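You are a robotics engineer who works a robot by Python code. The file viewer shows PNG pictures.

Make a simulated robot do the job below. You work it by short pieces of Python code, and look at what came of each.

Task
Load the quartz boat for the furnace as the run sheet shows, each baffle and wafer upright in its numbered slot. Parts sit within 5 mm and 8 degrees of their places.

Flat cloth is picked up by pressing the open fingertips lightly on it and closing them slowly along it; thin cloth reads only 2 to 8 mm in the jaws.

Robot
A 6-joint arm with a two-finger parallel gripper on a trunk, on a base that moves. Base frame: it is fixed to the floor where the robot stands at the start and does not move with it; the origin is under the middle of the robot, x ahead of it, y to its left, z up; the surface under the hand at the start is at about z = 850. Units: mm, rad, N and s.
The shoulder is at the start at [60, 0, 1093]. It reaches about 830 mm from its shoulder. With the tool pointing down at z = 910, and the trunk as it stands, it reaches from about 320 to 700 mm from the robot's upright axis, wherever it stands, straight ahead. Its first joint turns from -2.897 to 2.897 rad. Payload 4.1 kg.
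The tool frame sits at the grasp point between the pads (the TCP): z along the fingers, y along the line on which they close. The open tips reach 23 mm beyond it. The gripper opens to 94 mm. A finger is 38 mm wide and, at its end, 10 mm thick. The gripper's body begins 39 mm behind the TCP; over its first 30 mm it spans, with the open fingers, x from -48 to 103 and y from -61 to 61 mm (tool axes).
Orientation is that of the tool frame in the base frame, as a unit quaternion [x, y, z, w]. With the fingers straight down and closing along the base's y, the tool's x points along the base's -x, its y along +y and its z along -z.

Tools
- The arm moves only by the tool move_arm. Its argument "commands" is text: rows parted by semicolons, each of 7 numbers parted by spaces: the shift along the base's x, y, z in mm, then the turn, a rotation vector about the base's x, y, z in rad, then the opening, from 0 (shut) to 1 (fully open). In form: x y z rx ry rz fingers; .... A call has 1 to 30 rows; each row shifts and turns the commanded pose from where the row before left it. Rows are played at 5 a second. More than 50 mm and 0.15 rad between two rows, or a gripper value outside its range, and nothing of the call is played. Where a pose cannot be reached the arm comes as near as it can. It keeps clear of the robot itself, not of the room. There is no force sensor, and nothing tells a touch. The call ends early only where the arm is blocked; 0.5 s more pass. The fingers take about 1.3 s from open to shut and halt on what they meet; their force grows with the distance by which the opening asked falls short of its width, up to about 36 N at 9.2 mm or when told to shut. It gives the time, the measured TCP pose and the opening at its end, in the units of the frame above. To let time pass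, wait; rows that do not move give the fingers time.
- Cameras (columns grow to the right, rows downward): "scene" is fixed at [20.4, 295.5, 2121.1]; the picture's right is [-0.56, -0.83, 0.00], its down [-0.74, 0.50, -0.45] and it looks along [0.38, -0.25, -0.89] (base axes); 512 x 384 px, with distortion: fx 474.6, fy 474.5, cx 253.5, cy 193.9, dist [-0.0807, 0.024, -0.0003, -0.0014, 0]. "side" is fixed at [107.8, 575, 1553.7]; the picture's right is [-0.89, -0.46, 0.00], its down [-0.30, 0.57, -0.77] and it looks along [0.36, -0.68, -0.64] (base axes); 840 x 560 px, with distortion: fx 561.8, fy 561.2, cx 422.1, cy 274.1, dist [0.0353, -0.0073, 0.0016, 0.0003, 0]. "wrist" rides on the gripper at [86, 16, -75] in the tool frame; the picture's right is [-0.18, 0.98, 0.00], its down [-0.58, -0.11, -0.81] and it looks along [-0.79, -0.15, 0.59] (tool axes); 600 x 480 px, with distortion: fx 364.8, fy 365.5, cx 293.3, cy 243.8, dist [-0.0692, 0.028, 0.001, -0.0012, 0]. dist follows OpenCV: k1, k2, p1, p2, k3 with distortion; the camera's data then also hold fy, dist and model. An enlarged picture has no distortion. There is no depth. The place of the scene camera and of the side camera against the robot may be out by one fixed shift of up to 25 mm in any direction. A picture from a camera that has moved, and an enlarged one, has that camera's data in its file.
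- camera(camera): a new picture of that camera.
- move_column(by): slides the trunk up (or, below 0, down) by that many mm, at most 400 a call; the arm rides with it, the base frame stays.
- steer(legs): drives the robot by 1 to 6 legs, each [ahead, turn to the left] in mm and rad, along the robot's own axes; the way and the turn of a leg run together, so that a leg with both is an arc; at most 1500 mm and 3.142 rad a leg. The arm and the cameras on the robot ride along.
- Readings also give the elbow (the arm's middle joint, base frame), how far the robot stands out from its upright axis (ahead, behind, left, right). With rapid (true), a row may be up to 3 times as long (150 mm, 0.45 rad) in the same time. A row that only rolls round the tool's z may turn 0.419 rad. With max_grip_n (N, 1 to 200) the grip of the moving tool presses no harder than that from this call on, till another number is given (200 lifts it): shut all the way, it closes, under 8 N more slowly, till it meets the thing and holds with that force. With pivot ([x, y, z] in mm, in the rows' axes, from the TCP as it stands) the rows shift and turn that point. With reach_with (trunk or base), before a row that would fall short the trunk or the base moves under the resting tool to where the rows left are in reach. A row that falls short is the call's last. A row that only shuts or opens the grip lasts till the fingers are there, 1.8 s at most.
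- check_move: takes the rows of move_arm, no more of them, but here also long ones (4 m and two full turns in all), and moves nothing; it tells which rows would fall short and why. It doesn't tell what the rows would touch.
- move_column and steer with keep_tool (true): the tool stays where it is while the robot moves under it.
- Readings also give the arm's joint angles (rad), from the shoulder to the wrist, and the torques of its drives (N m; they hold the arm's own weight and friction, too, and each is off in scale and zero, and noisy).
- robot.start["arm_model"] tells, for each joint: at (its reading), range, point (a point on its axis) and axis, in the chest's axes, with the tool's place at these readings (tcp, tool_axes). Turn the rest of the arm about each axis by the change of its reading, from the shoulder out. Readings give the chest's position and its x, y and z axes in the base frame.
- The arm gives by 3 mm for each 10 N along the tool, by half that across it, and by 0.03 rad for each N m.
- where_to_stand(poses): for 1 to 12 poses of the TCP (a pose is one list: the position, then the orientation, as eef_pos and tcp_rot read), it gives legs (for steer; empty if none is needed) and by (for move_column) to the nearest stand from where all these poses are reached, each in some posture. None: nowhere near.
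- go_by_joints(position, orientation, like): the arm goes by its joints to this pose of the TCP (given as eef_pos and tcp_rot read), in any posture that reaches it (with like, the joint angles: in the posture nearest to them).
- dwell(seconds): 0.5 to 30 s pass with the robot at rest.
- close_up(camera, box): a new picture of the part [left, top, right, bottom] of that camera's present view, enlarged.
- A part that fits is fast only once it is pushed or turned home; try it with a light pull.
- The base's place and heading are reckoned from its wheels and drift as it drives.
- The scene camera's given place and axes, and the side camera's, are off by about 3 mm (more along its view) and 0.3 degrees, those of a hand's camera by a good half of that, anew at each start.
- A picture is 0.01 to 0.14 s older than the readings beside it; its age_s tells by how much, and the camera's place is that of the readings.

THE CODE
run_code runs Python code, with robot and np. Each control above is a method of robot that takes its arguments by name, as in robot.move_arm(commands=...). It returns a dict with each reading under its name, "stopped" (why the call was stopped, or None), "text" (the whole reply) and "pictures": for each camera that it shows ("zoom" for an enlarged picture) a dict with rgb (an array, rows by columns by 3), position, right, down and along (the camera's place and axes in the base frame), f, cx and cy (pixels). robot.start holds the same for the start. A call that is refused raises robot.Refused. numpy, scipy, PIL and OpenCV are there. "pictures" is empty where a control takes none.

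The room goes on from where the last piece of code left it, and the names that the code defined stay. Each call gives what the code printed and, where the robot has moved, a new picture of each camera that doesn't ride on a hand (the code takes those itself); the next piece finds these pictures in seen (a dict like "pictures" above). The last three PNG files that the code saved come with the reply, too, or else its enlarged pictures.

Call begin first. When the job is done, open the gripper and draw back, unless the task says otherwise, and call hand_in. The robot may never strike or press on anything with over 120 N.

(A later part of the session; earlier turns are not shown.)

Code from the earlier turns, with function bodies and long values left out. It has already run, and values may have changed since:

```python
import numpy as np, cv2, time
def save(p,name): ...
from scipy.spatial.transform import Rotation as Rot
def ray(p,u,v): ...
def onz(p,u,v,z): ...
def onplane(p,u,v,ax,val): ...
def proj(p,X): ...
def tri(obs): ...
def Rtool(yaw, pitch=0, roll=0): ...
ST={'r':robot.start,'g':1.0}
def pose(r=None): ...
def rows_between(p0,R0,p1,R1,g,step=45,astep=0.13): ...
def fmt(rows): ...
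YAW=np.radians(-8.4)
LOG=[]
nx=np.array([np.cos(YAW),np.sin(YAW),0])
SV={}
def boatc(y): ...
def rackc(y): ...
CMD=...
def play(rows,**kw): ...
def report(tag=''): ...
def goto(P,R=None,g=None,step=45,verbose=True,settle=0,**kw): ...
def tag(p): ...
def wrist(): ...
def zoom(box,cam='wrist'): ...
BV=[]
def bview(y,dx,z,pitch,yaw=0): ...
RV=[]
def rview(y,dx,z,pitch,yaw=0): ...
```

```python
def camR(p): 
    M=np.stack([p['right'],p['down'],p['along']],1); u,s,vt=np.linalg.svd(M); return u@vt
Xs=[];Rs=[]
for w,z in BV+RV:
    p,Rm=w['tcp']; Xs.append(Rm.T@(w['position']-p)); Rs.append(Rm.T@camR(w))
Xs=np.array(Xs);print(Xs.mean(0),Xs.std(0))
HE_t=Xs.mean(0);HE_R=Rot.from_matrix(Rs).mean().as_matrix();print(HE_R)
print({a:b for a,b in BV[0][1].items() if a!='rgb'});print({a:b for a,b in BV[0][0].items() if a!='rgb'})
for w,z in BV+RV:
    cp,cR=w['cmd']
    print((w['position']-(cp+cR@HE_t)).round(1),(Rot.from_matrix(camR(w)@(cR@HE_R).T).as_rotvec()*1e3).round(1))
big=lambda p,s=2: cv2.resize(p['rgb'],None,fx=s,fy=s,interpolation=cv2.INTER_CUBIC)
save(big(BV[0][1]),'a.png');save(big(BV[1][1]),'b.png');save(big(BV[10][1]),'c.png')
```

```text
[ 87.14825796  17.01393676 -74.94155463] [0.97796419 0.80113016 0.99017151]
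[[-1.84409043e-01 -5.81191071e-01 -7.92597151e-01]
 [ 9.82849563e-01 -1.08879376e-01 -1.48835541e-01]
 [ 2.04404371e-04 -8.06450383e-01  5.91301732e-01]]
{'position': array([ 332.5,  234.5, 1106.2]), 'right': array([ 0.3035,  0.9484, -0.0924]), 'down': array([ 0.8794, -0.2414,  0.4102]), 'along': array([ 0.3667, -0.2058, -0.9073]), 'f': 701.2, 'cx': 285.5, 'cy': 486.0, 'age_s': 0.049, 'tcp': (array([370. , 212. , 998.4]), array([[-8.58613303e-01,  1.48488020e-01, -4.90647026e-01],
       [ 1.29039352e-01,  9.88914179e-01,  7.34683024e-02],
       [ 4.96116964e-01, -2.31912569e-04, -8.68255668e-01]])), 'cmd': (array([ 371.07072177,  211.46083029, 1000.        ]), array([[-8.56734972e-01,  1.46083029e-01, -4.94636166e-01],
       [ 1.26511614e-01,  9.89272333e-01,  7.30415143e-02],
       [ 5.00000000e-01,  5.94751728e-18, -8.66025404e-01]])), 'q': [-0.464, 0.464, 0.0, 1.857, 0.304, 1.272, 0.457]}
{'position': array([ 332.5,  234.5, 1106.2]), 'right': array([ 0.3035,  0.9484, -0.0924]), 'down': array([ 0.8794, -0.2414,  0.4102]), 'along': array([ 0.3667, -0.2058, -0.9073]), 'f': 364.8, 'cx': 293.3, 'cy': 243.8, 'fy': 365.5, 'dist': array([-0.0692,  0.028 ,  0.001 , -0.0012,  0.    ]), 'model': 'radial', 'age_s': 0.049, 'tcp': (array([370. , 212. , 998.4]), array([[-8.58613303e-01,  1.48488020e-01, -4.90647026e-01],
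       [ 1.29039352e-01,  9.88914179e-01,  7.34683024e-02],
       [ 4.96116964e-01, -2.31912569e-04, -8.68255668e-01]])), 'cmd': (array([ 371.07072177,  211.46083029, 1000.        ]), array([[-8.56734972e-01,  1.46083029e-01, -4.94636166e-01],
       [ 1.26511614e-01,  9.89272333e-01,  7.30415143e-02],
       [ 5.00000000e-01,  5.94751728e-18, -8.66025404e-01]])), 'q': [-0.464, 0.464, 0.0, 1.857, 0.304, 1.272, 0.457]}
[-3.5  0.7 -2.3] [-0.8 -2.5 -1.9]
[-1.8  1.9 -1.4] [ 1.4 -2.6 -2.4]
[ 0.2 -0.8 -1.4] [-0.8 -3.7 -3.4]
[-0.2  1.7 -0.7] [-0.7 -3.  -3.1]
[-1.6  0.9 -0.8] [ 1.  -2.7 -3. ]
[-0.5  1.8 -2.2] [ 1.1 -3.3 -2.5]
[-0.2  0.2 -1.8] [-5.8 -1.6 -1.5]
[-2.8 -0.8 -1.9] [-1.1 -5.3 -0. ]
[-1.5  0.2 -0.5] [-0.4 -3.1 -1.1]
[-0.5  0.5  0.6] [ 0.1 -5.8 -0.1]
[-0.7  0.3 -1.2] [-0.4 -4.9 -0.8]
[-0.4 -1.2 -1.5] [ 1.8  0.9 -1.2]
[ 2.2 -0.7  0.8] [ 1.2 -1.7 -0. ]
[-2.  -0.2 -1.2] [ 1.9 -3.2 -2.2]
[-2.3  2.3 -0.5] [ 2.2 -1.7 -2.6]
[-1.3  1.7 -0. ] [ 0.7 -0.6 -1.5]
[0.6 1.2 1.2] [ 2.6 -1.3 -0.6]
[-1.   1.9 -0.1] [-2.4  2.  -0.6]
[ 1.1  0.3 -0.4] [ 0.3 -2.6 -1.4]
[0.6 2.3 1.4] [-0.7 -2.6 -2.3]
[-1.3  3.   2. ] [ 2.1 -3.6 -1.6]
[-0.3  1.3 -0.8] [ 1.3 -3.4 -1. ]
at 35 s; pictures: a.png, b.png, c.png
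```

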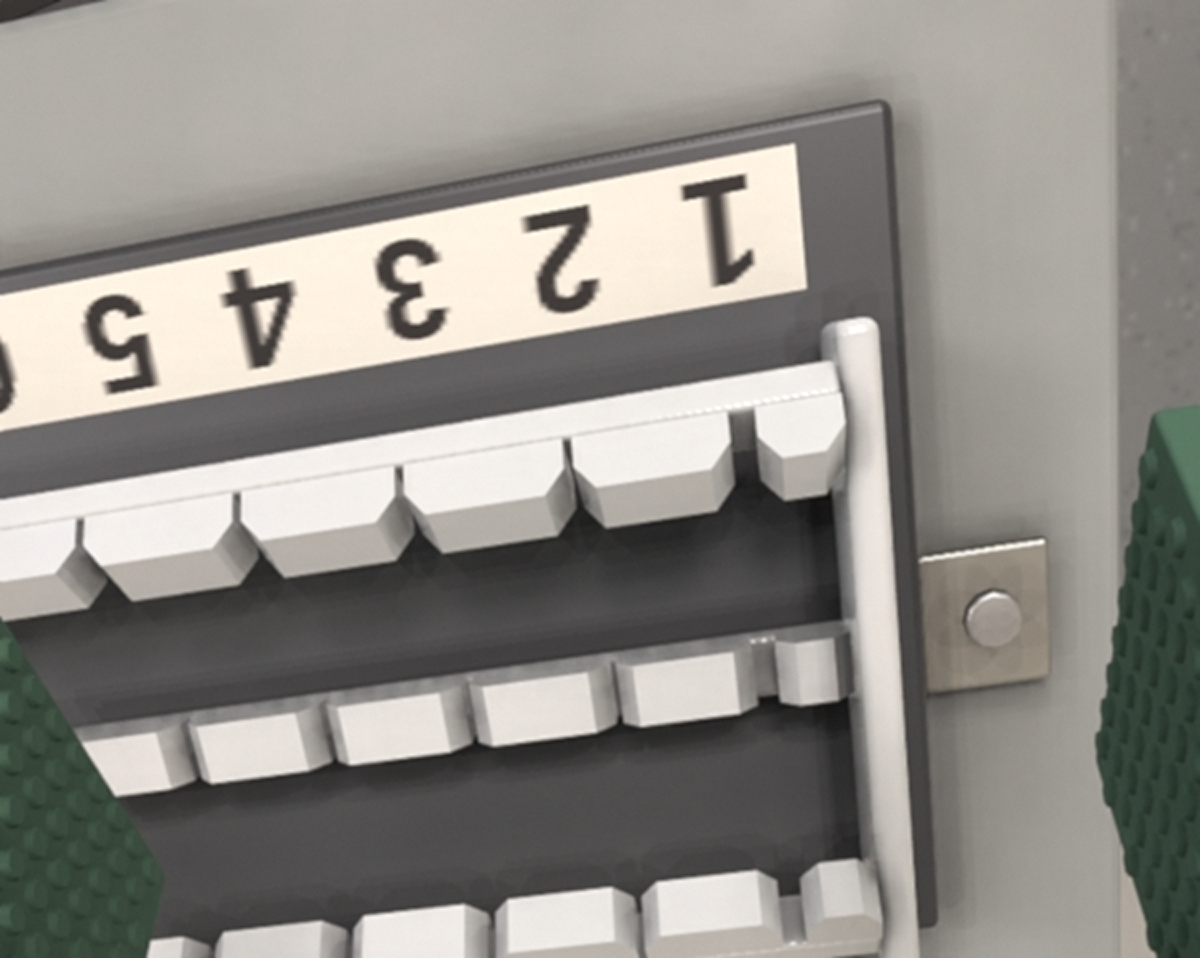

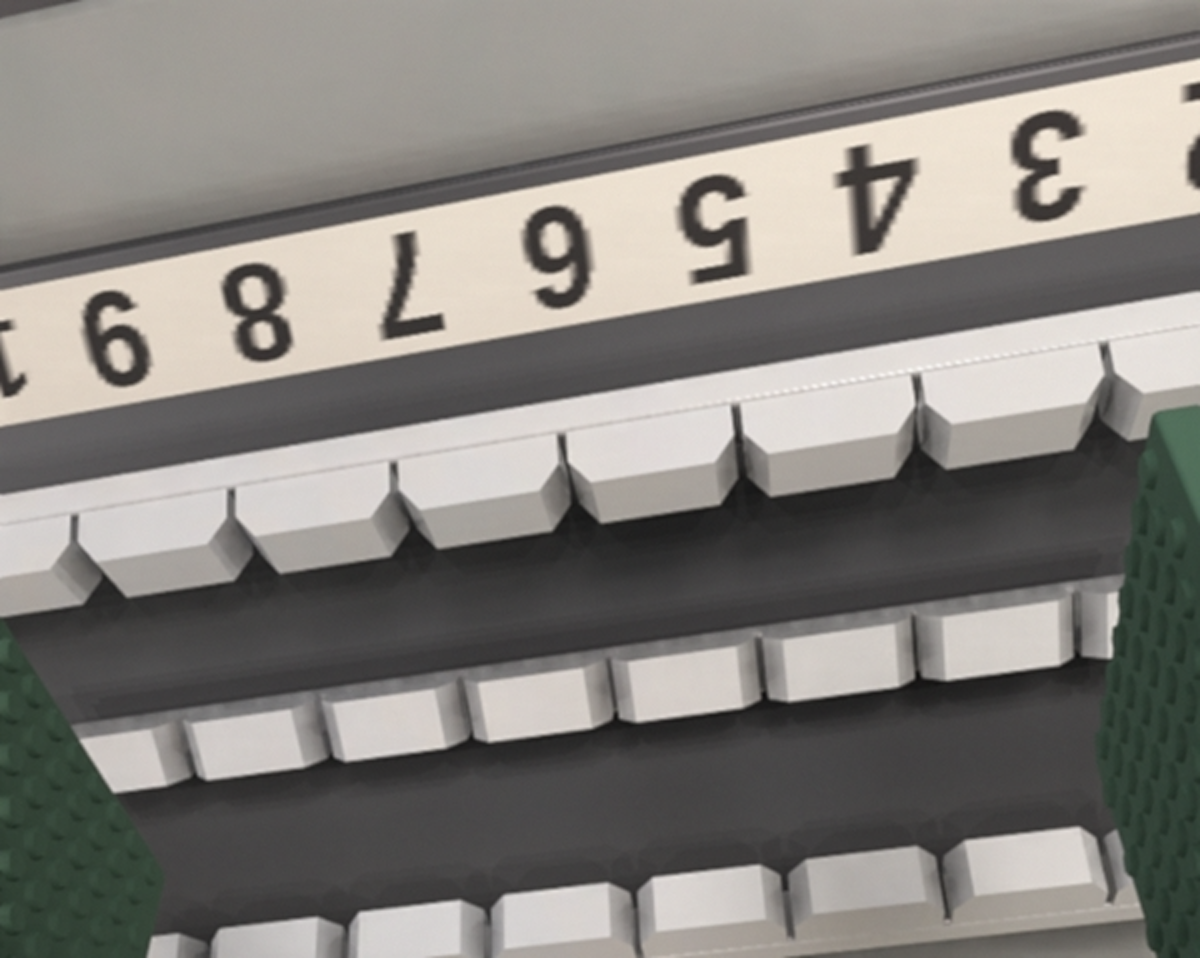

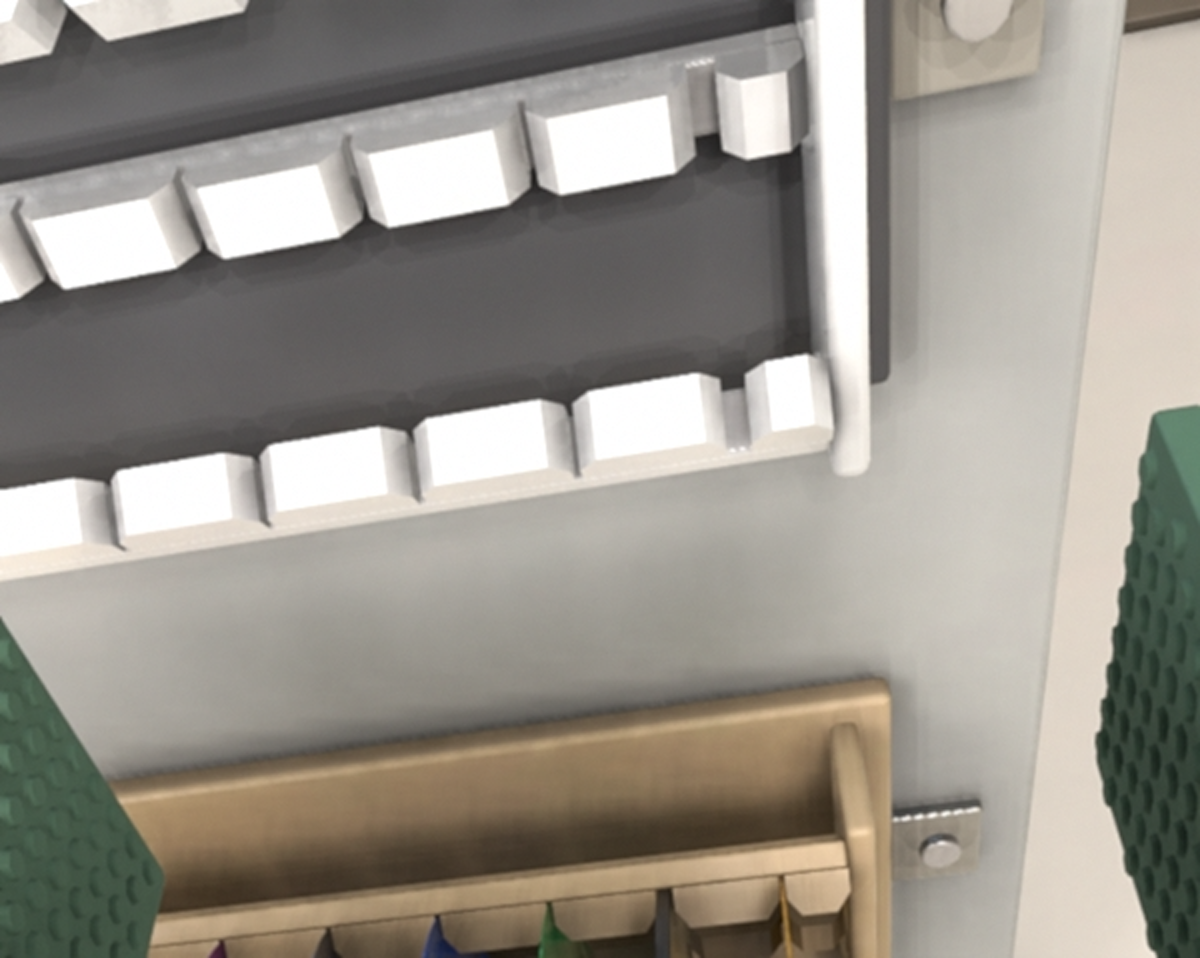

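```python
from scipy.optimize import least_squares
def frame(yaw):
    return np.array([np.cos(yaw),np.sin(yaw),0]),np.array([-np.sin(yaw),np.cos(yaw),0])
# model: centre of disc in slot k (1..20): O + a*(10.5-k)*pitch
def mpt(M,k,rail,da,r,t):
    n,a=frame(M['yaw']); ph=rail*M['th']
    er=np.sin(ph)*n+np.array([0,0,-np.cos(ph)]); et=np.cos(ph)*n+np.array([0,0,np.sin(ph)])
    return np.array([M['x'],M['y'],M['z']])+a*((10.5-k)*M['pitch']+da)+er*r+et*t
def withpose(p,d):
    q=dict(p); Rn=Rot.from_rotvec(d[3:6]).as_matrix()@camR(p)
    q['position']=p['position']+d[:3]; q['right'],q['down'],q['along']=Rn.T; return q
obs=[]
def add(v,rail,kind,lst):
    for k,(u,vv) in lst.items(): obs.append((v,k,rail,kind,(u+.5)/2-.5,(vv+.5)/2-.5))
add(0,-1,('f',-1),{1:(741,408),2:(567,440),3:(399,467),4:(237,494),5:(80,520)})
add(1,-1,('f',-1),{3:(1104,343),4:(916,375),5:(736,405),6:(562,434),7:(393,463),8:(231,489),9:(75,515)})
add(10,1,('f',1),{1:(738,451),2:(578,475),3:(420,502),4:(269,526),5:(122,549)})
add(1,1,('f',1),{3:(1110,903),4:(947,920),5:(791,938)})
add(0,1,('f',1),{1:(794,945)})
add(10,0,('f',-1),{1:(700,62),2:(523,102),3:(349,137),4:(181,171),5:(21,202)})
add(0,0,('f',-1),{1:(762,640),2:(613,652),3:(470,675),4:(328,697),5:(187,722)})
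# top-face corners: (side along a, side t)
add(10,0,('t',1,-1),{2:(546,118),3:(367,153),4:(194,188),5:(30,220)})
add(10,0,('t',1,1),{2:(559,194),3:(387,227),4:(221,259),5:(62,289)})
add(10,0,('t',-1,-1),{2:(492,130),3:(316,165),4:(145,198)})
add(10,0,('t',-1,1),{2:(507,205),3:(338,237),4:(173,268)})
add(0,-1,('t',1,-1),{2:(596,488),3:(424,514),4:(261,540)})
add(0,-1,('t',1,1),{2:(607,528),3:(442,553),4:(284,578)})
add(0,-1,('t',-1,-1),{2:(548,496),3:(380,521),4:(218,547)})
add(0,-1,('t',-1,1),{2:(562,535),3:(397,560),4:(240,585)})
add(10,1,('t',1,-1),{2:(592,391),3:(430,417),4:(273,442)})
add(10,1,('t',-1,-1),{2:(541,399),3:(381,425),4:(228,452)})
add(0,-1,('m',1,-1),{2:(573,468),3:(404,495),4:(240,521)})
keys=['x','y','z','yaw','pitch','th','wt','r1','rm','c']
M=dict(x=347,y=-20,z=915,yaw=YAW,pitch=25,th=1.0,wt=4,r1=42,rm=46,c=4,r0=50,sw=0.6)
views=[0,1,10]
def res(x):
    m=dict(M);m.update(zip(keys,x)); out=[]
    ds={v:x[len(keys)+6*i:len(keys)+6*i+6] for i,v in enumerate(views)}
    ps={v:withpose(BV[v][1],ds[v]) for v in views}
    for v,k,rail,kind,u,vv in obs:
        if kind[0]=='f': X=mpt(m,k,rail,0,50,kind[1]*m['wt'])
        elif kind[0]=='t': X=mpt(m,k,rail,kind[1]*m['c'],m['r1'],kind[2]*m['wt'])
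        else: X=mpt(m,k,rail,kind[1]*m['sw'],m['rm'],kind[2]*m['wt'])
        out+=list((proj(ps[v],X)[0]-[u,vv])/0.7)
    for v in views: out+=list(ds[v][:3]/0.8)+list(ds[v][3:]/0.002)
    return np.array(out)
s=least_squares(res,[M[k] for k in keys]+[0]*18,x_scale='jac',loss='soft_l1')
M.update(zip(keys,s.x));print({k:round(float(v),4) for k,v in M.items()},np.degrees(M['yaw']),np.degrees(M['th']))
print(s.x[len(keys):].reshape(-1,6).round(4));print(np.abs(s.fun).max(),s.fun.std())
```

```text
{'x': 348.3527, 'y': -7.879, 'z': 918.3298, 'yaw': -0.1524, 'pitch': 25.2976, 'th': 0.8734, 'wt': 5.0295, 'r1': 41.5702, 'rm': 45.3449, 'c': 3.6686, 'r0': 50.0, 'sw': 0.6} -8.733695603666526 50.041654709597225
[[ 4.942e-01  1.564e-01  3.445e-01  7.000e-04 -1.300e-03  9.000e-04]
 [-2.469e-01 -6.673e-01 -1.045e-01 -6.000e-04  1.000e-04 -1.400e-03]
 [-1.896e-01  4.017e-01 -2.208e-01  6.000e-04  2.000e-03  6.000e-04]]
5.438473670751591 1.2952319101588203
at 35 s; pictures: none, as the robot has not moved
```

```python
from scipy.ndimage import map_coordinates, gaussian_filter
def tooth_edges(M,wide=(1,20),ks=range(1,21)):
    # sample points (k,rail,side,level-mix,t,along frac) as linear combos -> return param-free descriptors
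    E=[]
    for k in ks:
        for rail in (-1,0,1):
            for sd in (-1,1):
                if (k==1 and sd==1) or (k==20 and sd==-1): continue
                w=1 if k in wide else 0
                # vertices: (lvl 0 floor,1 mid,2 top), t sign
                for t in (-1,1):
                    E.append((k,rail,sd,w,1,t,0,2,t,0))     # chamfer side edge
                    E.append((k,rail,sd,w,2,t,0,2,t,1))     # top long edge (half)
                E.append((k,rail,sd,w,2,-1,0,2,1,0))        # top short edge
    return np.array(E,float)
def evert(M,E,j):
    k,rail,sd,w=E[:,:4].T; lvl,t,fr=E[:,4+3*j:7+3*j].T
    n,a=frame(M['yaw']); ph=rail*M['th']; up=np.array([0,0,1.])
    er=np.sin(ph)[:,None]*n-np.cos(ph)[:,None]*up; et=np.cos(ph)[:,None]*n+np.sin(ph)[:,None]*up
    sw=np.where(w>0,M['swb'],M['sw'])
    da=sd*np.where(fr>0,M['pitch']/2,sw+np.where(lvl==2,M['c']-M['sw'],0))
    r=np.where(lvl==2,M['r1'],np.where(lvl==1,M['rm'],M['r0']))
    return np.array([M['x'],M['y'],M['z']])+a*((10.5-k)*M['pitch']+da)[:,None]+er*r[:,None]+et*(t*M['wt'])[:,None]
def visible(M,X,cam):
    # march toward the camera, test against the teeth and rails
    n,a=frame(M['yaw']); d=cam-X; d/=np.linalg.norm(d,axis=1)[:,None]
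    ts=np.r_[0.4,0.8,1.5,2.5,4,6,8,11,np.arange(14,110,3.)]
    P=X[:,None]+d[:,None]*ts[None,:,None]-np.array([M['x'],M['y'],M['z']])
    pa,pn,pz=P@a,P@n,P[...,2]; hid=np.zeros(len(X),bool)
    kk=10.5-pa/M['pitch']; kr=np.clip(np.round(kk),1,20); da=np.abs(kk-kr)*M['pitch']
    sw=np.where((kr==1)|(kr==20),M['swb'],M['sw'])
    for rail in (-1,0,1):
        ph=rail*M['th']; r=pn*np.sin(ph)-pz*np.cos(ph); t=pn*np.cos(ph)+pz*np.sin(ph)
        lim=sw+np.clip((M['rm']-r)/(M['rm']-M['r1']),0,1)*(M['c']-M['sw'])
        ins=(np.abs(t)<M['wt']-0.02)&(r>M['r1']+0.02)&(r<M['r0']+6)&((da>lim+0.02)|(r>M['r0']))&(np.abs(pa)<10*M['pitch'])
        hid|=ins.any(1)
    hid|=((np.abs(np.abs(pa)-10*M['pitch']-2.5)<3)&(np.abs(pn)<52)&(pz<-22)).any(1)
    return ~hid
def greenmask(p):
    if 'mask' not in p:
        im=p['rgb'].astype(int); m=((im[...,1]>im[...,0]+10)&(im[...,1]>im[...,2]+3)).astype(np.uint8)
        m=cv2.morphologyEx(m,cv2.MORPH_OPEN,np.ones((3,3),np.uint8))
        p['mask']=cv2.dilate(m,np.ones((13,13),np.uint8))>0
    return p['mask']
def gray(p):
    if 'gray' not in p: p['gray']=gaussian_filter(p['rgb'].astype(float).mean(2),0.7)
    return p['gray']
def search(p,uv,nrm,rad,thr=6):
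    ts=np.arange(-rad-1,rad+1.01,0.25); tg=np.stack([-nrm[:,1],nrm[:,0]],1)
    prof=0
    for o in (-1.5,0,1.5):
        P=uv[:,None]+nrm[:,None]*ts[None,:,None]+o*tg[:,None]
        prof=prof+map_coordinates(gray(p),[P[...,1],P[...,0]],order=3,mode='nearest',prefilter=False)/3
    g=np.abs(prof[:,8:]-prof[:,:-8])/2; tt=ts[4:-4]
    loc=np.zeros_like(g,bool); loc[:,1:-1]=(g[:,1:-1]>=g[:,:-2])&(g[:,1:-1]>=g[:,2:])
    sc=np.where(loc,np.sqrt(g)*np.exp(-0.5*(tt/(rad*0.8))**2),0); i=sc.argmax(1); j=np.arange(len(uv))
    ok=(g[j,i]>thr)&loc[j,i]
    i2=np.clip(i,1,g.shape[1]-2); den=g[j,i2-1]-2*g[j,i2]+g[j,i2+1]
    off=np.where(den<-1e-9,0.5*(g[j,i2-1]-g[j,i2+1])/np.minimum(den,-1e-9),0)
    return tt[i]+np.clip(off,-1,1)*0.25,ok
EALL=tooth_edges(M)
def corr(M,p,pp,rad,E=EALL,extra=None):
    Es=np.repeat(E,2,0); fr=np.tile([0.35,0.65],len(E))
    A,B=evert(M,Es,0),evert(M,Es,1); X=A+(B-A)*fr[:,None]
    zc=(X-pp['position'])@pp['along']; uv=proj(pp,X); H,W=p['rgb'].shape[:2]
    ok=(zc>30)&(uv[:,0]>8)&(uv[:,0]<W-8)&(uv[:,1]>8)&(uv[:,1]<H-8)
    Es,fr,A,B,X,uv=[v[ok] for v in (Es,fr,A,B,X,uv)]
    d=proj(pp,B)-proj(pp,A); L=np.linalg.norm(d,axis=1)
    ok=visible(M,X,pp['position'])&(L>7)&~greenmask(p)[uv[:,1].astype(int),uv[:,0].astype(int)]
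    if extra is not None: ok&=~extra[uv[:,1].astype(int),uv[:,0].astype(int)]
    Es,fr,uv,d,L=[v[ok] for v in (Es,fr,uv,d,L)]
    nrm=np.stack([-d[:,1],d[:,0]],1)/L[:,None]
    t,ok=search(p,uv,nrm,rad)
    return Es[ok],fr[ok],(uv+nrm*t[:,None])[ok],nrm[ok]
def eres(M,pp,C):
    Es,fr,uv,nrm=C; A,B=evert(M,Es,0),evert(M,Es,1)
    return ((proj(pp,A+(B-A)*fr[:,None])-uv)*nrm).sum(1)
def overlay(M,p,pp,s=2,E=EALL):
    im=big(p,s).copy(); A,B=evert(M,E,0),evert(M,E,1)
    ok=visible(M,(A+B)/2,pp['position'])&((A-pp['position'])@pp['along']>30)
    for a_,b_ in zip(proj(pp,A[ok]),proj(pp,B[ok])):
        if np.abs(a_).max()<3000: cv2.line(im,tuple((((a_+.5)*s-.5)*16).astype(int)),tuple((((b_+.5)*s-.5)*16).astype(int)),(255,0,0),1,cv2.LINE_AA,4)
    return im
M.update(pitch=25.0,swb=1.9,r0=50/25.2976*25)
# keep slot 3 where it was
M['y']+=7.5*0.2976*np.cos(M['yaw']);M['x']+=-7.5*0.2976*np.sin(M['yaw'])
save(overlay(M,BV[0][1],BV[0][1]),'a.png');save(overlay(M,BV[3][1],BV[3][1]),'b.png');save(overlay(M,BV[5][1],BV[5][1]),'c.png')
```

```text
at 35 s; pictures: a.png, b.png, c.png
```

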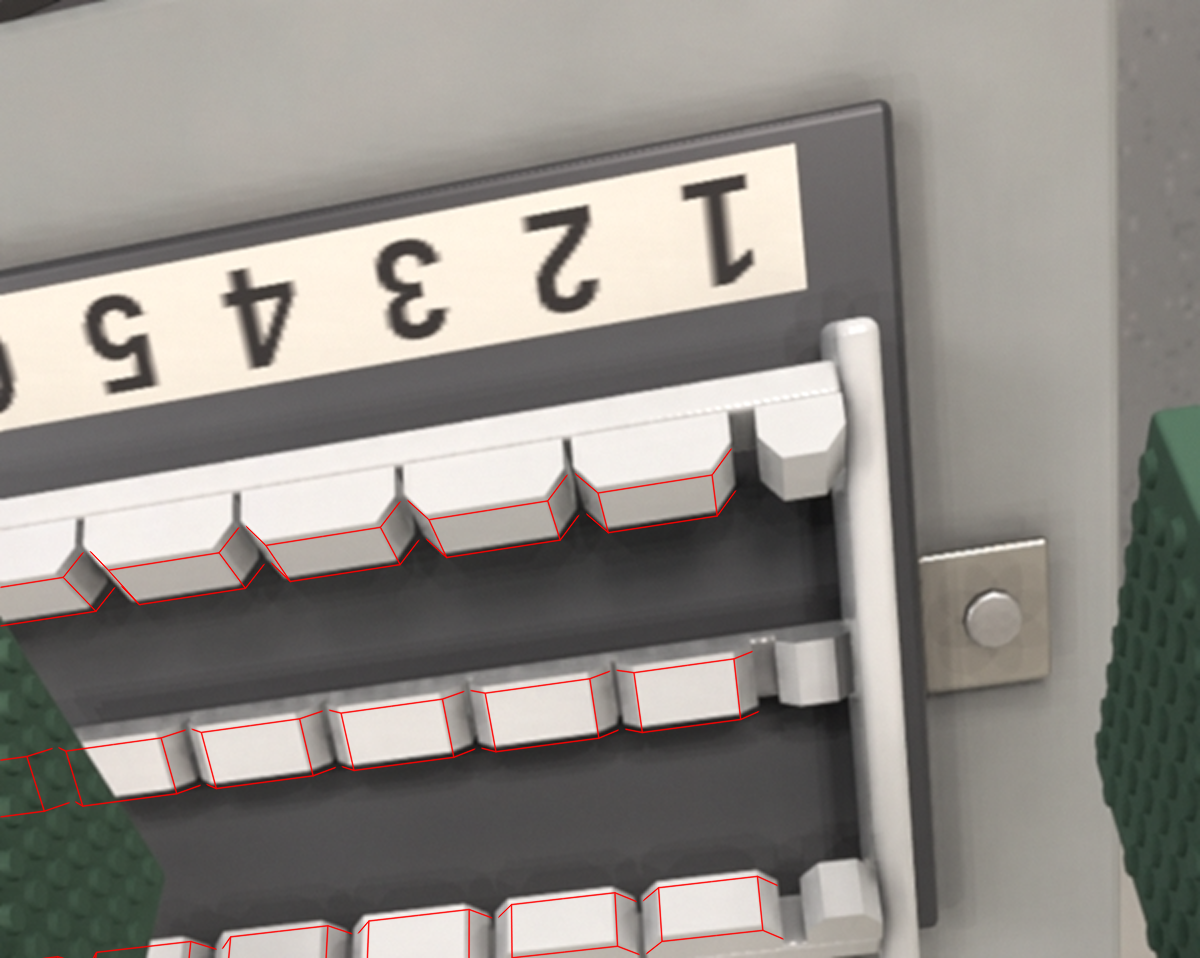

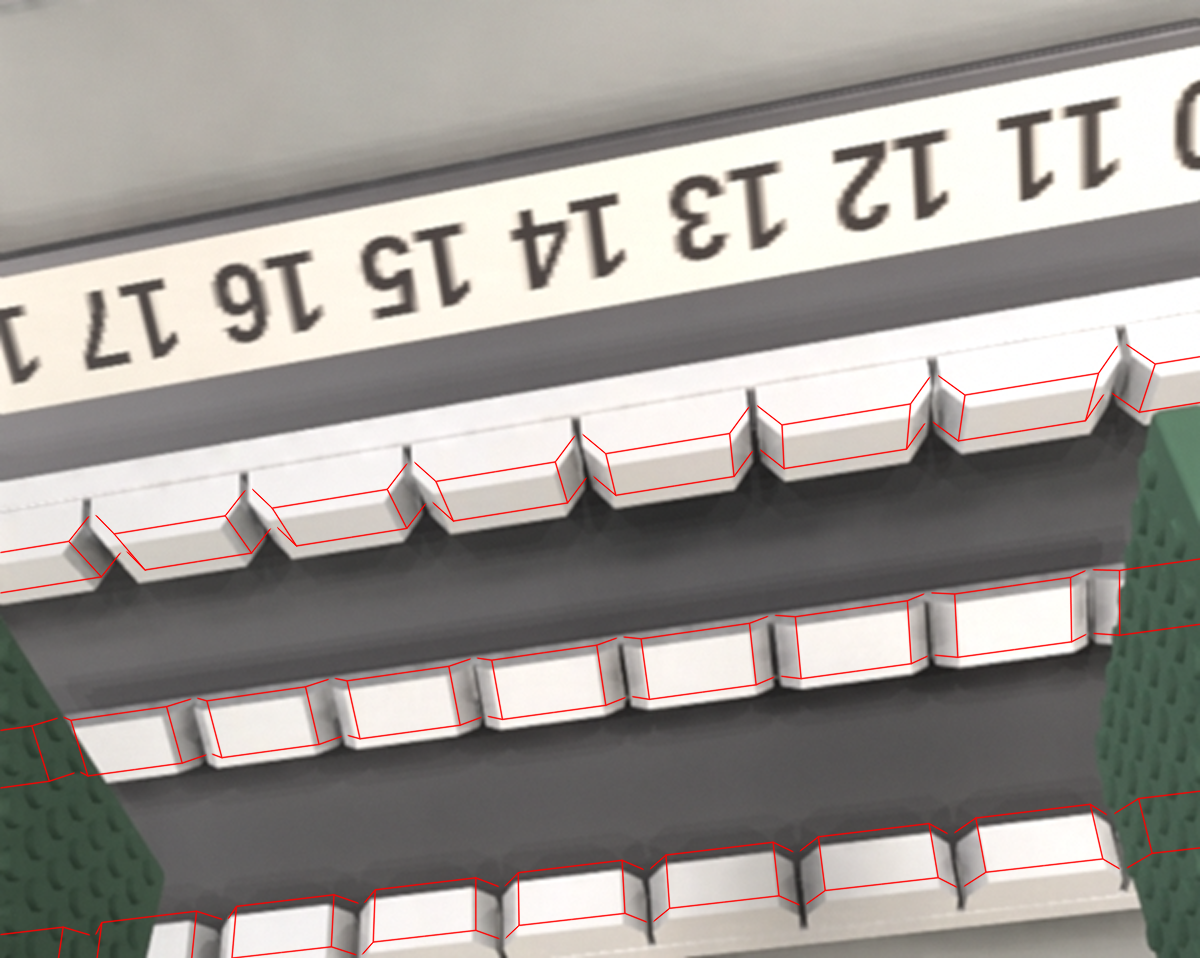

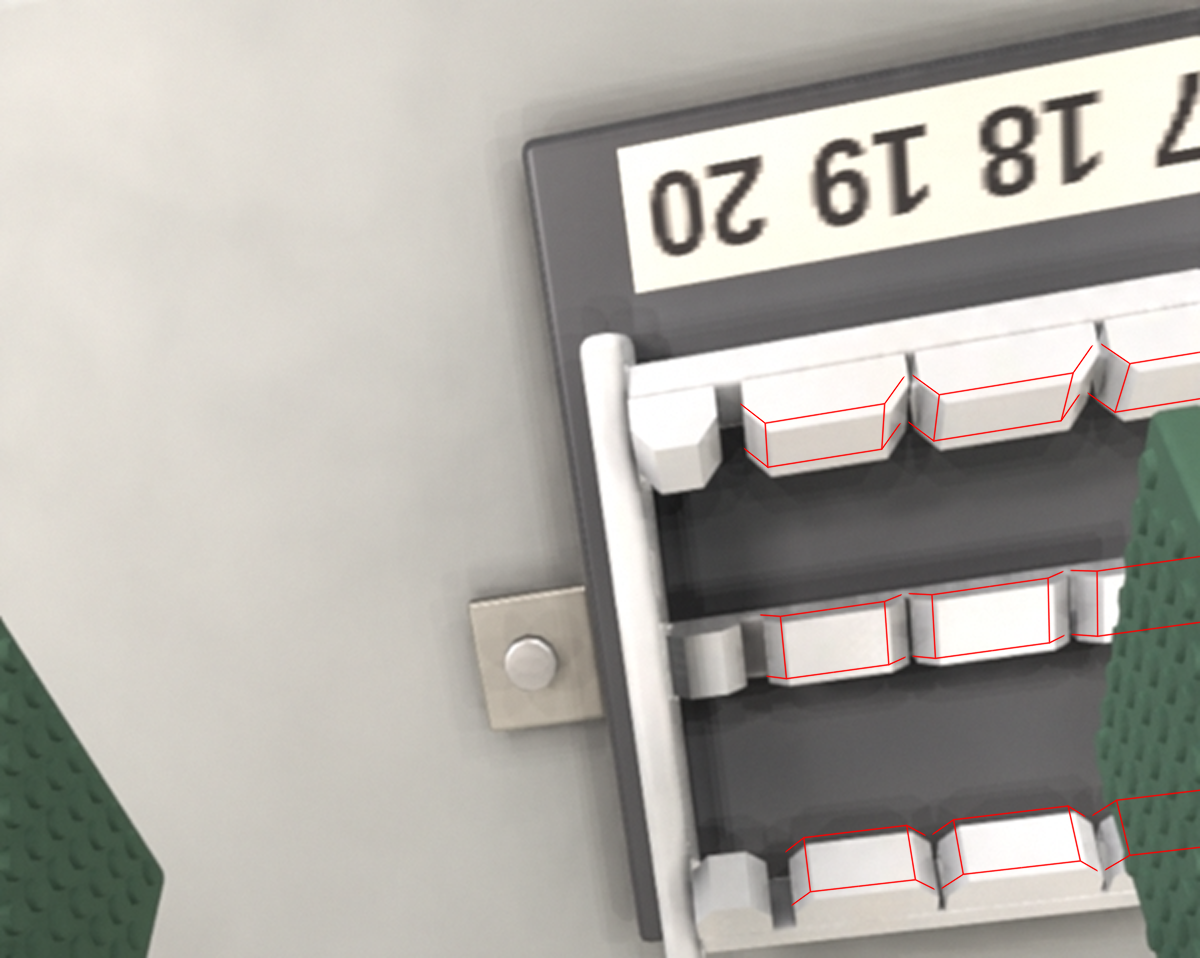

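```python
def coarse(M,p,d0,E=EALL,extra=None,rng=4):
    pp=withpose(p,d0); n,a=frame(M['yaw'])
    A,B=evert(M,E,0),evert(M,E,1); X=(A+B)/2; uv=proj(pp,X); H,W=p['rgb'].shape[:2]
    ok=((X-pp['position'])@pp['along']>30)&(uv[:,0]>20)&(uv[:,0]<W-20)&(uv[:,1]>20)&(uv[:,1]<H-20)
    A,B,X,uv=A[ok],B[ok],X[ok],uv[ok]
    ok=visible(M,X,pp['position'])&~greenmask(p)[uv[:,1].astype(int),uv[:,0].astype(int)]
    if extra is not None: ok&=~extra[uv[:,1].astype(int),uv[:,0].astype(int)]
    A,B,X=A[ok],B[ok],X[ok]; d=proj(pp,B)-proj(pp,A); nrm=np.stack([-d[:,1],d[:,0]],1)/np.linalg.norm(d,axis=1)[:,None]
    g=gaussian_filter(gray(p),0.8); gy,gx=np.gradient(g); best=(-1,None)
    for da in np.arange(-rng,rng+.01,.4):
        for dn in np.arange(-rng,rng+.01,.4):
          for dz in (-1.5,0,1.5):
            dd=a*da+n*dn+[0,0,dz]; uv=proj(pp,X-dd); c=[uv[:,1],uv[:,0]]
            sc=np.sqrt(np.abs(map_coordinates(gx,c,order=1)*nrm[:,0]+map_coordinates(gy,c,order=1)*nrm[:,1])).sum()
            if sc>best[0]: best=(sc,dd)
    return d0+np.r_[best[1],0,0,0]
def fitview(M,p,d0=None,E=EALL,extra=None,sp=2.,sr=0.004):
    if d0 is None: d0=coarse(M,p,np.zeros(6),E,extra)
    d=d0
    for rad in (4,3,2):
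        C=corr(M,p,withpose(p,d),rad,E,extra)
        s=least_squares(lambda x:np.r_[eres(M,withpose(p,x),C)/0.5,x[:3]/sp,x[3:]/sr],d,loss='soft_l1',x_scale=[1,1,1,.005,.005,.005]); d=s.x
    e=eres(M,withpose(p,d),C)
    return d,C,np.median(np.abs(e))
t0=time.time()
DV=[];CV=[]
for w,z in BV:
    d,C,e=fitview(M,z);DV.append(d);CV.append(C);print(d[:3].round(1),(d[3:]*1e3).round(1),len(C[0]),round(e,2))
sk=['th','wt','r1','rm','c','swb','x','y','z','yaw']
for it in range(2):
    def res(x):
        m=dict(M);m.update(zip(sk,x));o=[]
        for i,(w,z) in enumerate(BV):
            d=x[len(sk)+6*i:len(sk)+6*i+6]; o+=[eres(m,withpose(z,d),CV[i])/0.5,d[:3]/0.8,d[3:]/0.0015]
        return np.concatenate(o)
    s=least_squares(res,np.r_[[M[k] for k in sk],np.ravel(DV)],loss='soft_l1',x_scale='jac')
    M.update(zip(sk,s.x));DV=list(s.x[len(sk):].reshape(-1,6))
    CV=[corr(M,z,withpose(z,d),2) for (w,z),d in zip(BV,DV)]
print({k:round(float(v),4) for k,v in M.items()},np.degrees(M['yaw']),np.degrees(M['th']))
for (w,z),d,C in zip(BV,DV,CV):
    pp=withpose(z,d);cp,cR=z['cmd']; Rt=camR(pp)@HE_R.T; pt=pp['position']-Rt@HE_t
    print('vs cam reading',d[:3].round(1),(d[3:]*1e3).round(1),'| tcp vs cmd',(pt-cp).round(1),(Rot.from_matrix(Rt@cR.T).as_rotvec()*1e3).round(1),round(np.median(np.abs(eres(M,pp,C))),2))
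save(overlay(M,BV[8][1],withpose(BV[8][1],DV[8])),'a.png');print(time.time()-t0)
```

```text
[-3.5 -0.4 -1.7] [  2.  -20.6   0.8] 209 0.32
[-5.3  0.  -3.1] [ -0.6 -24.   -0.9] 335 0.31
[-7.5 -0.  -2.5] [  0.6 -25.    1.2] 342 0.35
[-6.5  0.2 -3.3] [  0.8 -23.8   0.6] 343 0.33
[-5.3  0.3 -2.9] [ -1.  -23.5  -0.7] 263 0.39
[-4.2 -0.1 -1.8] [ -1.3 -13.9  -1.8] 120 0.33
[-0.8 -0.  -0.4] [-0.4  4.1 -0.6] 88 0.22
[ 2.1  0.1 -1. ] [ 1.2  9.8 -1.2] 247 0.19
[ 1.1  0.1 -1.2] [-0.3  8.5 -0.2] 245 0.17
[ 1.4 -1.2 -2.3] [-0.4  5.  -1.3] 233 0.4
[-1.   0.7 -3.5] [-3.5 -7.4 -1.4] 153 0.3
{'x': 349.17, 'y': -5.5531, 'z': 918.8919, 'yaw': -0.1517, 'pitch': 25.0, 'th': 0.9068, 'wt': 5.1211, 'r1': 39.8874, 'rm': 43.896, 'c': 3.6119, 'r0': 49.4118, 'sw': 0.6, 'swb': 1.855} -8.690113725746839 51.95513857725055
vs cam reading [ 1.6 -0.1  0.6] [ 0.1 -0.4  0.7] | tcp vs cmd [-1.6  0.5 -1.5] [-0.7 -2.9 -1.1] 0.11
vs cam reading [ 0.3 -0.1 -0.1] [ 0.3 -0.9 -0.2] | tcp vs cmd [-1.1  1.8 -1.3] [ 1.7 -3.6 -2.6] 0.14
vs cam reading [-1.5 -0.2  0.5] [ 1.5 -1.   1.6] | tcp vs cmd [-0.9 -1.  -0.8] [ 0.7 -4.7 -1.8] 0.14
vs cam reading [-0.6  0.1 -0.3] [ 1.5 -0.5  1.1] | tcp vs cmd [-0.4  1.7 -0.9] [ 0.8 -3.5 -2. ] 0.14
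vs cam reading [ 0.4 -0.  -0. ] [ 0.9 -1.4 -0.2] | tcp vs cmd [-0.8  0.9 -0.7] [ 1.9 -4.1 -3.2] 0.15
vs cam reading [-0.  -0.3 -0.2] [ 0.3  0.1 -0.1] | tcp vs cmd [-0.2  1.5 -2.3] [ 1.5 -3.2 -2.7] 0.15
vs cam reading [-0.8 -0.   1. ] [-0.1  0.1  0.5] | tcp vs cmd [-0.9 -0.3 -0.6] [-5.9 -1.5 -1. ] 0.19
vs cam reading [0.4 0.6 0. ] [-0.9 -1.5 -0.9] | tcp vs cmd [-1.9 -0.4 -1.3] [-2.  -6.8 -0.9] 0.22
vs cam reading [-0.4  0.5  0. ] [-2.2 -1.1  0.2] | tcp vs cmd [-1.6  0.5 -0.1] [-2.6 -4.2 -1. ] 0.22
vs cam reading [ 0.4 -0.5 -0.9] [-2.9 -1.9 -1.5] | tcp vs cmd [ 0.4 -0.3  0.4] [-2.8 -7.8 -1.6] 0.22
vs cam reading [ 0.1  0.1 -0.6] [-0.5 -2.8  0.2] | tcp vs cmd [-0.1  0.3 -1.1] [-0.9 -7.7 -0.5] 0.21
16.23734188079834
at 35 s; pictures: a.png
```

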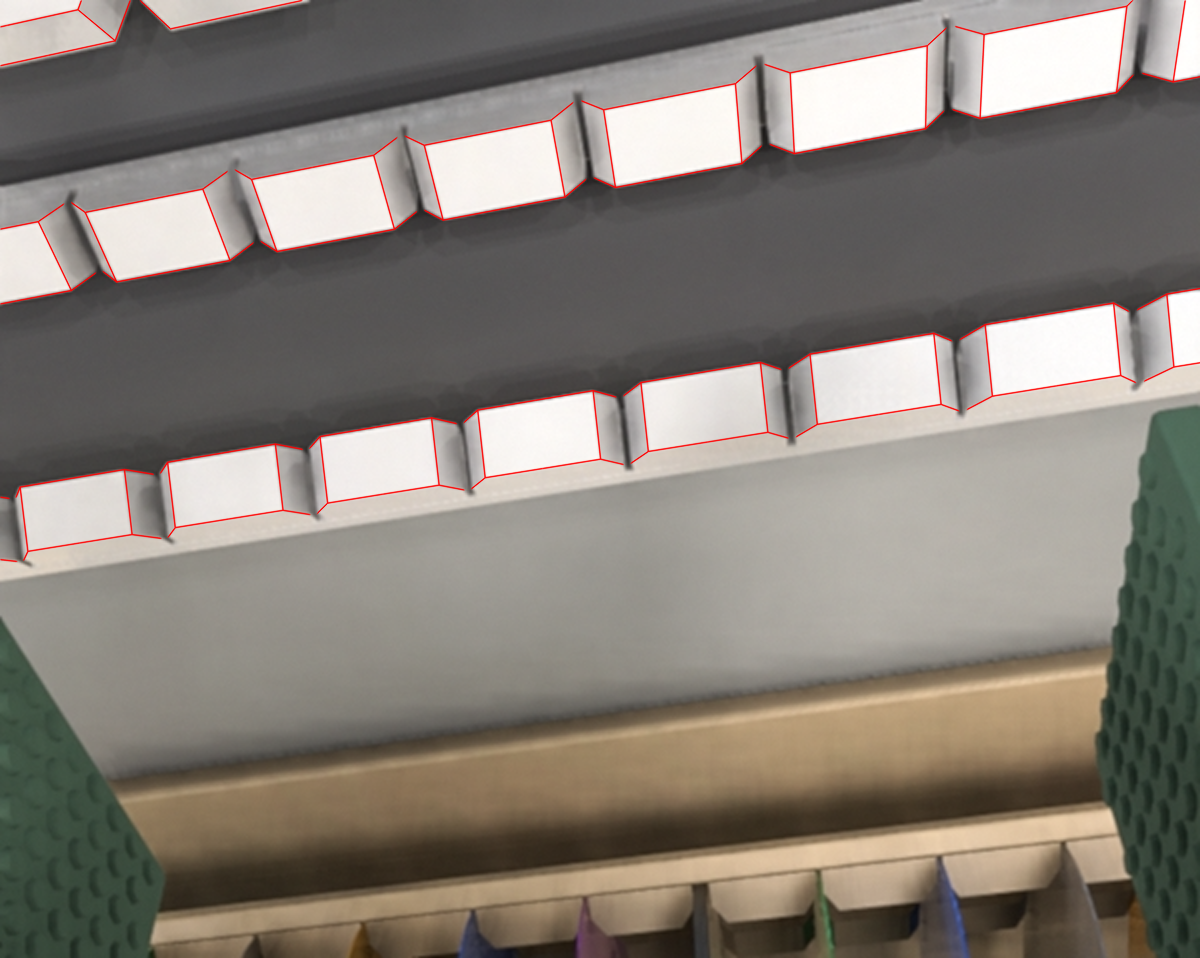

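```python
M['r0']=50.
K=dict(M); 
ob=[(RV[0][1],1,359,247),(RV[0][1],2,283,260),(RV[0][1],3,213,270),(RV[0][1],4,144,281),(RV[0][1],5,80,291),
    (RV[5][1],20,288,249),(RV[5][1],19,362,237),(RV[5][1],18,439,225),(RV[5][1],17,519,212),
    (BV[10][1],1,390.5,438),(BV[10][1],2,331.5,444),(BV[10][1],3,274,450),(BV[10][1],4,218,457),
    (BV[8][1],8,531,421),(BV[8][1],9,470,428),(BV[8][1],10,409,434.5),(BV[8][1],11,350,441.5),(BV[8][1],12,292,448),(BV[8][1],13,236,454.5)]
kk=['x','y','z','yaw']
def res(x):
    m=dict(K);m.update(zip(kk,x))
    return np.concatenate([proj(p,mpt(m,k,-1,0,50,-5))[0]-[u,v] for p,k,u,v in ob])
s=least_squares(res,[528,-35,919,M['yaw']],x_scale='jac');K.update(zip(kk,s.x));print(s.x,np.degrees(s.x[3]),s.fun.round(1))
def slotc(M,k):
    n,a=frame(M['yaw']); return np.array([M['x'],M['y'],M['z']])+a*(10.5-k)*M['pitch']
def circ(c,n,up,r=50,N=90):
    t=np.linspace(0,2*np.pi,N); return c+r*(np.cos(t)[:,None]*up+np.sin(t)[:,None]*n)
def drawpoly(im,pp,X,s,col):
    if ((X-pp['position'])@pp['along']).min()<20: return
    uv=(proj(pp,X)+.5)*s-.5
    cv2.polylines(im,[(uv*16).astype(np.int32)],False,col,1,cv2.LINE_AA,4)
def rack_overlay(p,pp,K,s=2,teeth=True):
    im=overlay(K,p,pp,s) if teeth else big(p,s).copy(); n,a=frame(K['yaw'])
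    for k in range(1,21): drawpoly(im,pp,circ(slotc(K,k),n,np.array([0,0,1.])),s,(0,255,255))
    return im
save(rack_overlay(RV[10][1],RV[10][1],K),'a.png');save(rack_overlay(RV[8][1],RV[8][1],K),'b.png');save(rack_overlay(RV[6][1],RV[6][1],K),'c.png')
```

```text
[ 5.33154072e+02 -3.31435791e+01  9.20065598e+02 -1.48395538e-01] -8.50243801812307 [-2.8 -0.4  1.  -1.9  1.  -0.6  2.  -0.7  0.  -0.2  0.9 -0.9 -1.  -0.6
 -3.6 -0.7 -6.9 -0.1  1.  -0.6  1.2  0.4  1.3  1.1  1.4  0.8  2.   0.2
  0.8  0.5  1.2  1.2  1.1  1.1  1.4  1.4  1.1  1.6]
at 35 s; pictures: a.png, b.png, c.png
```

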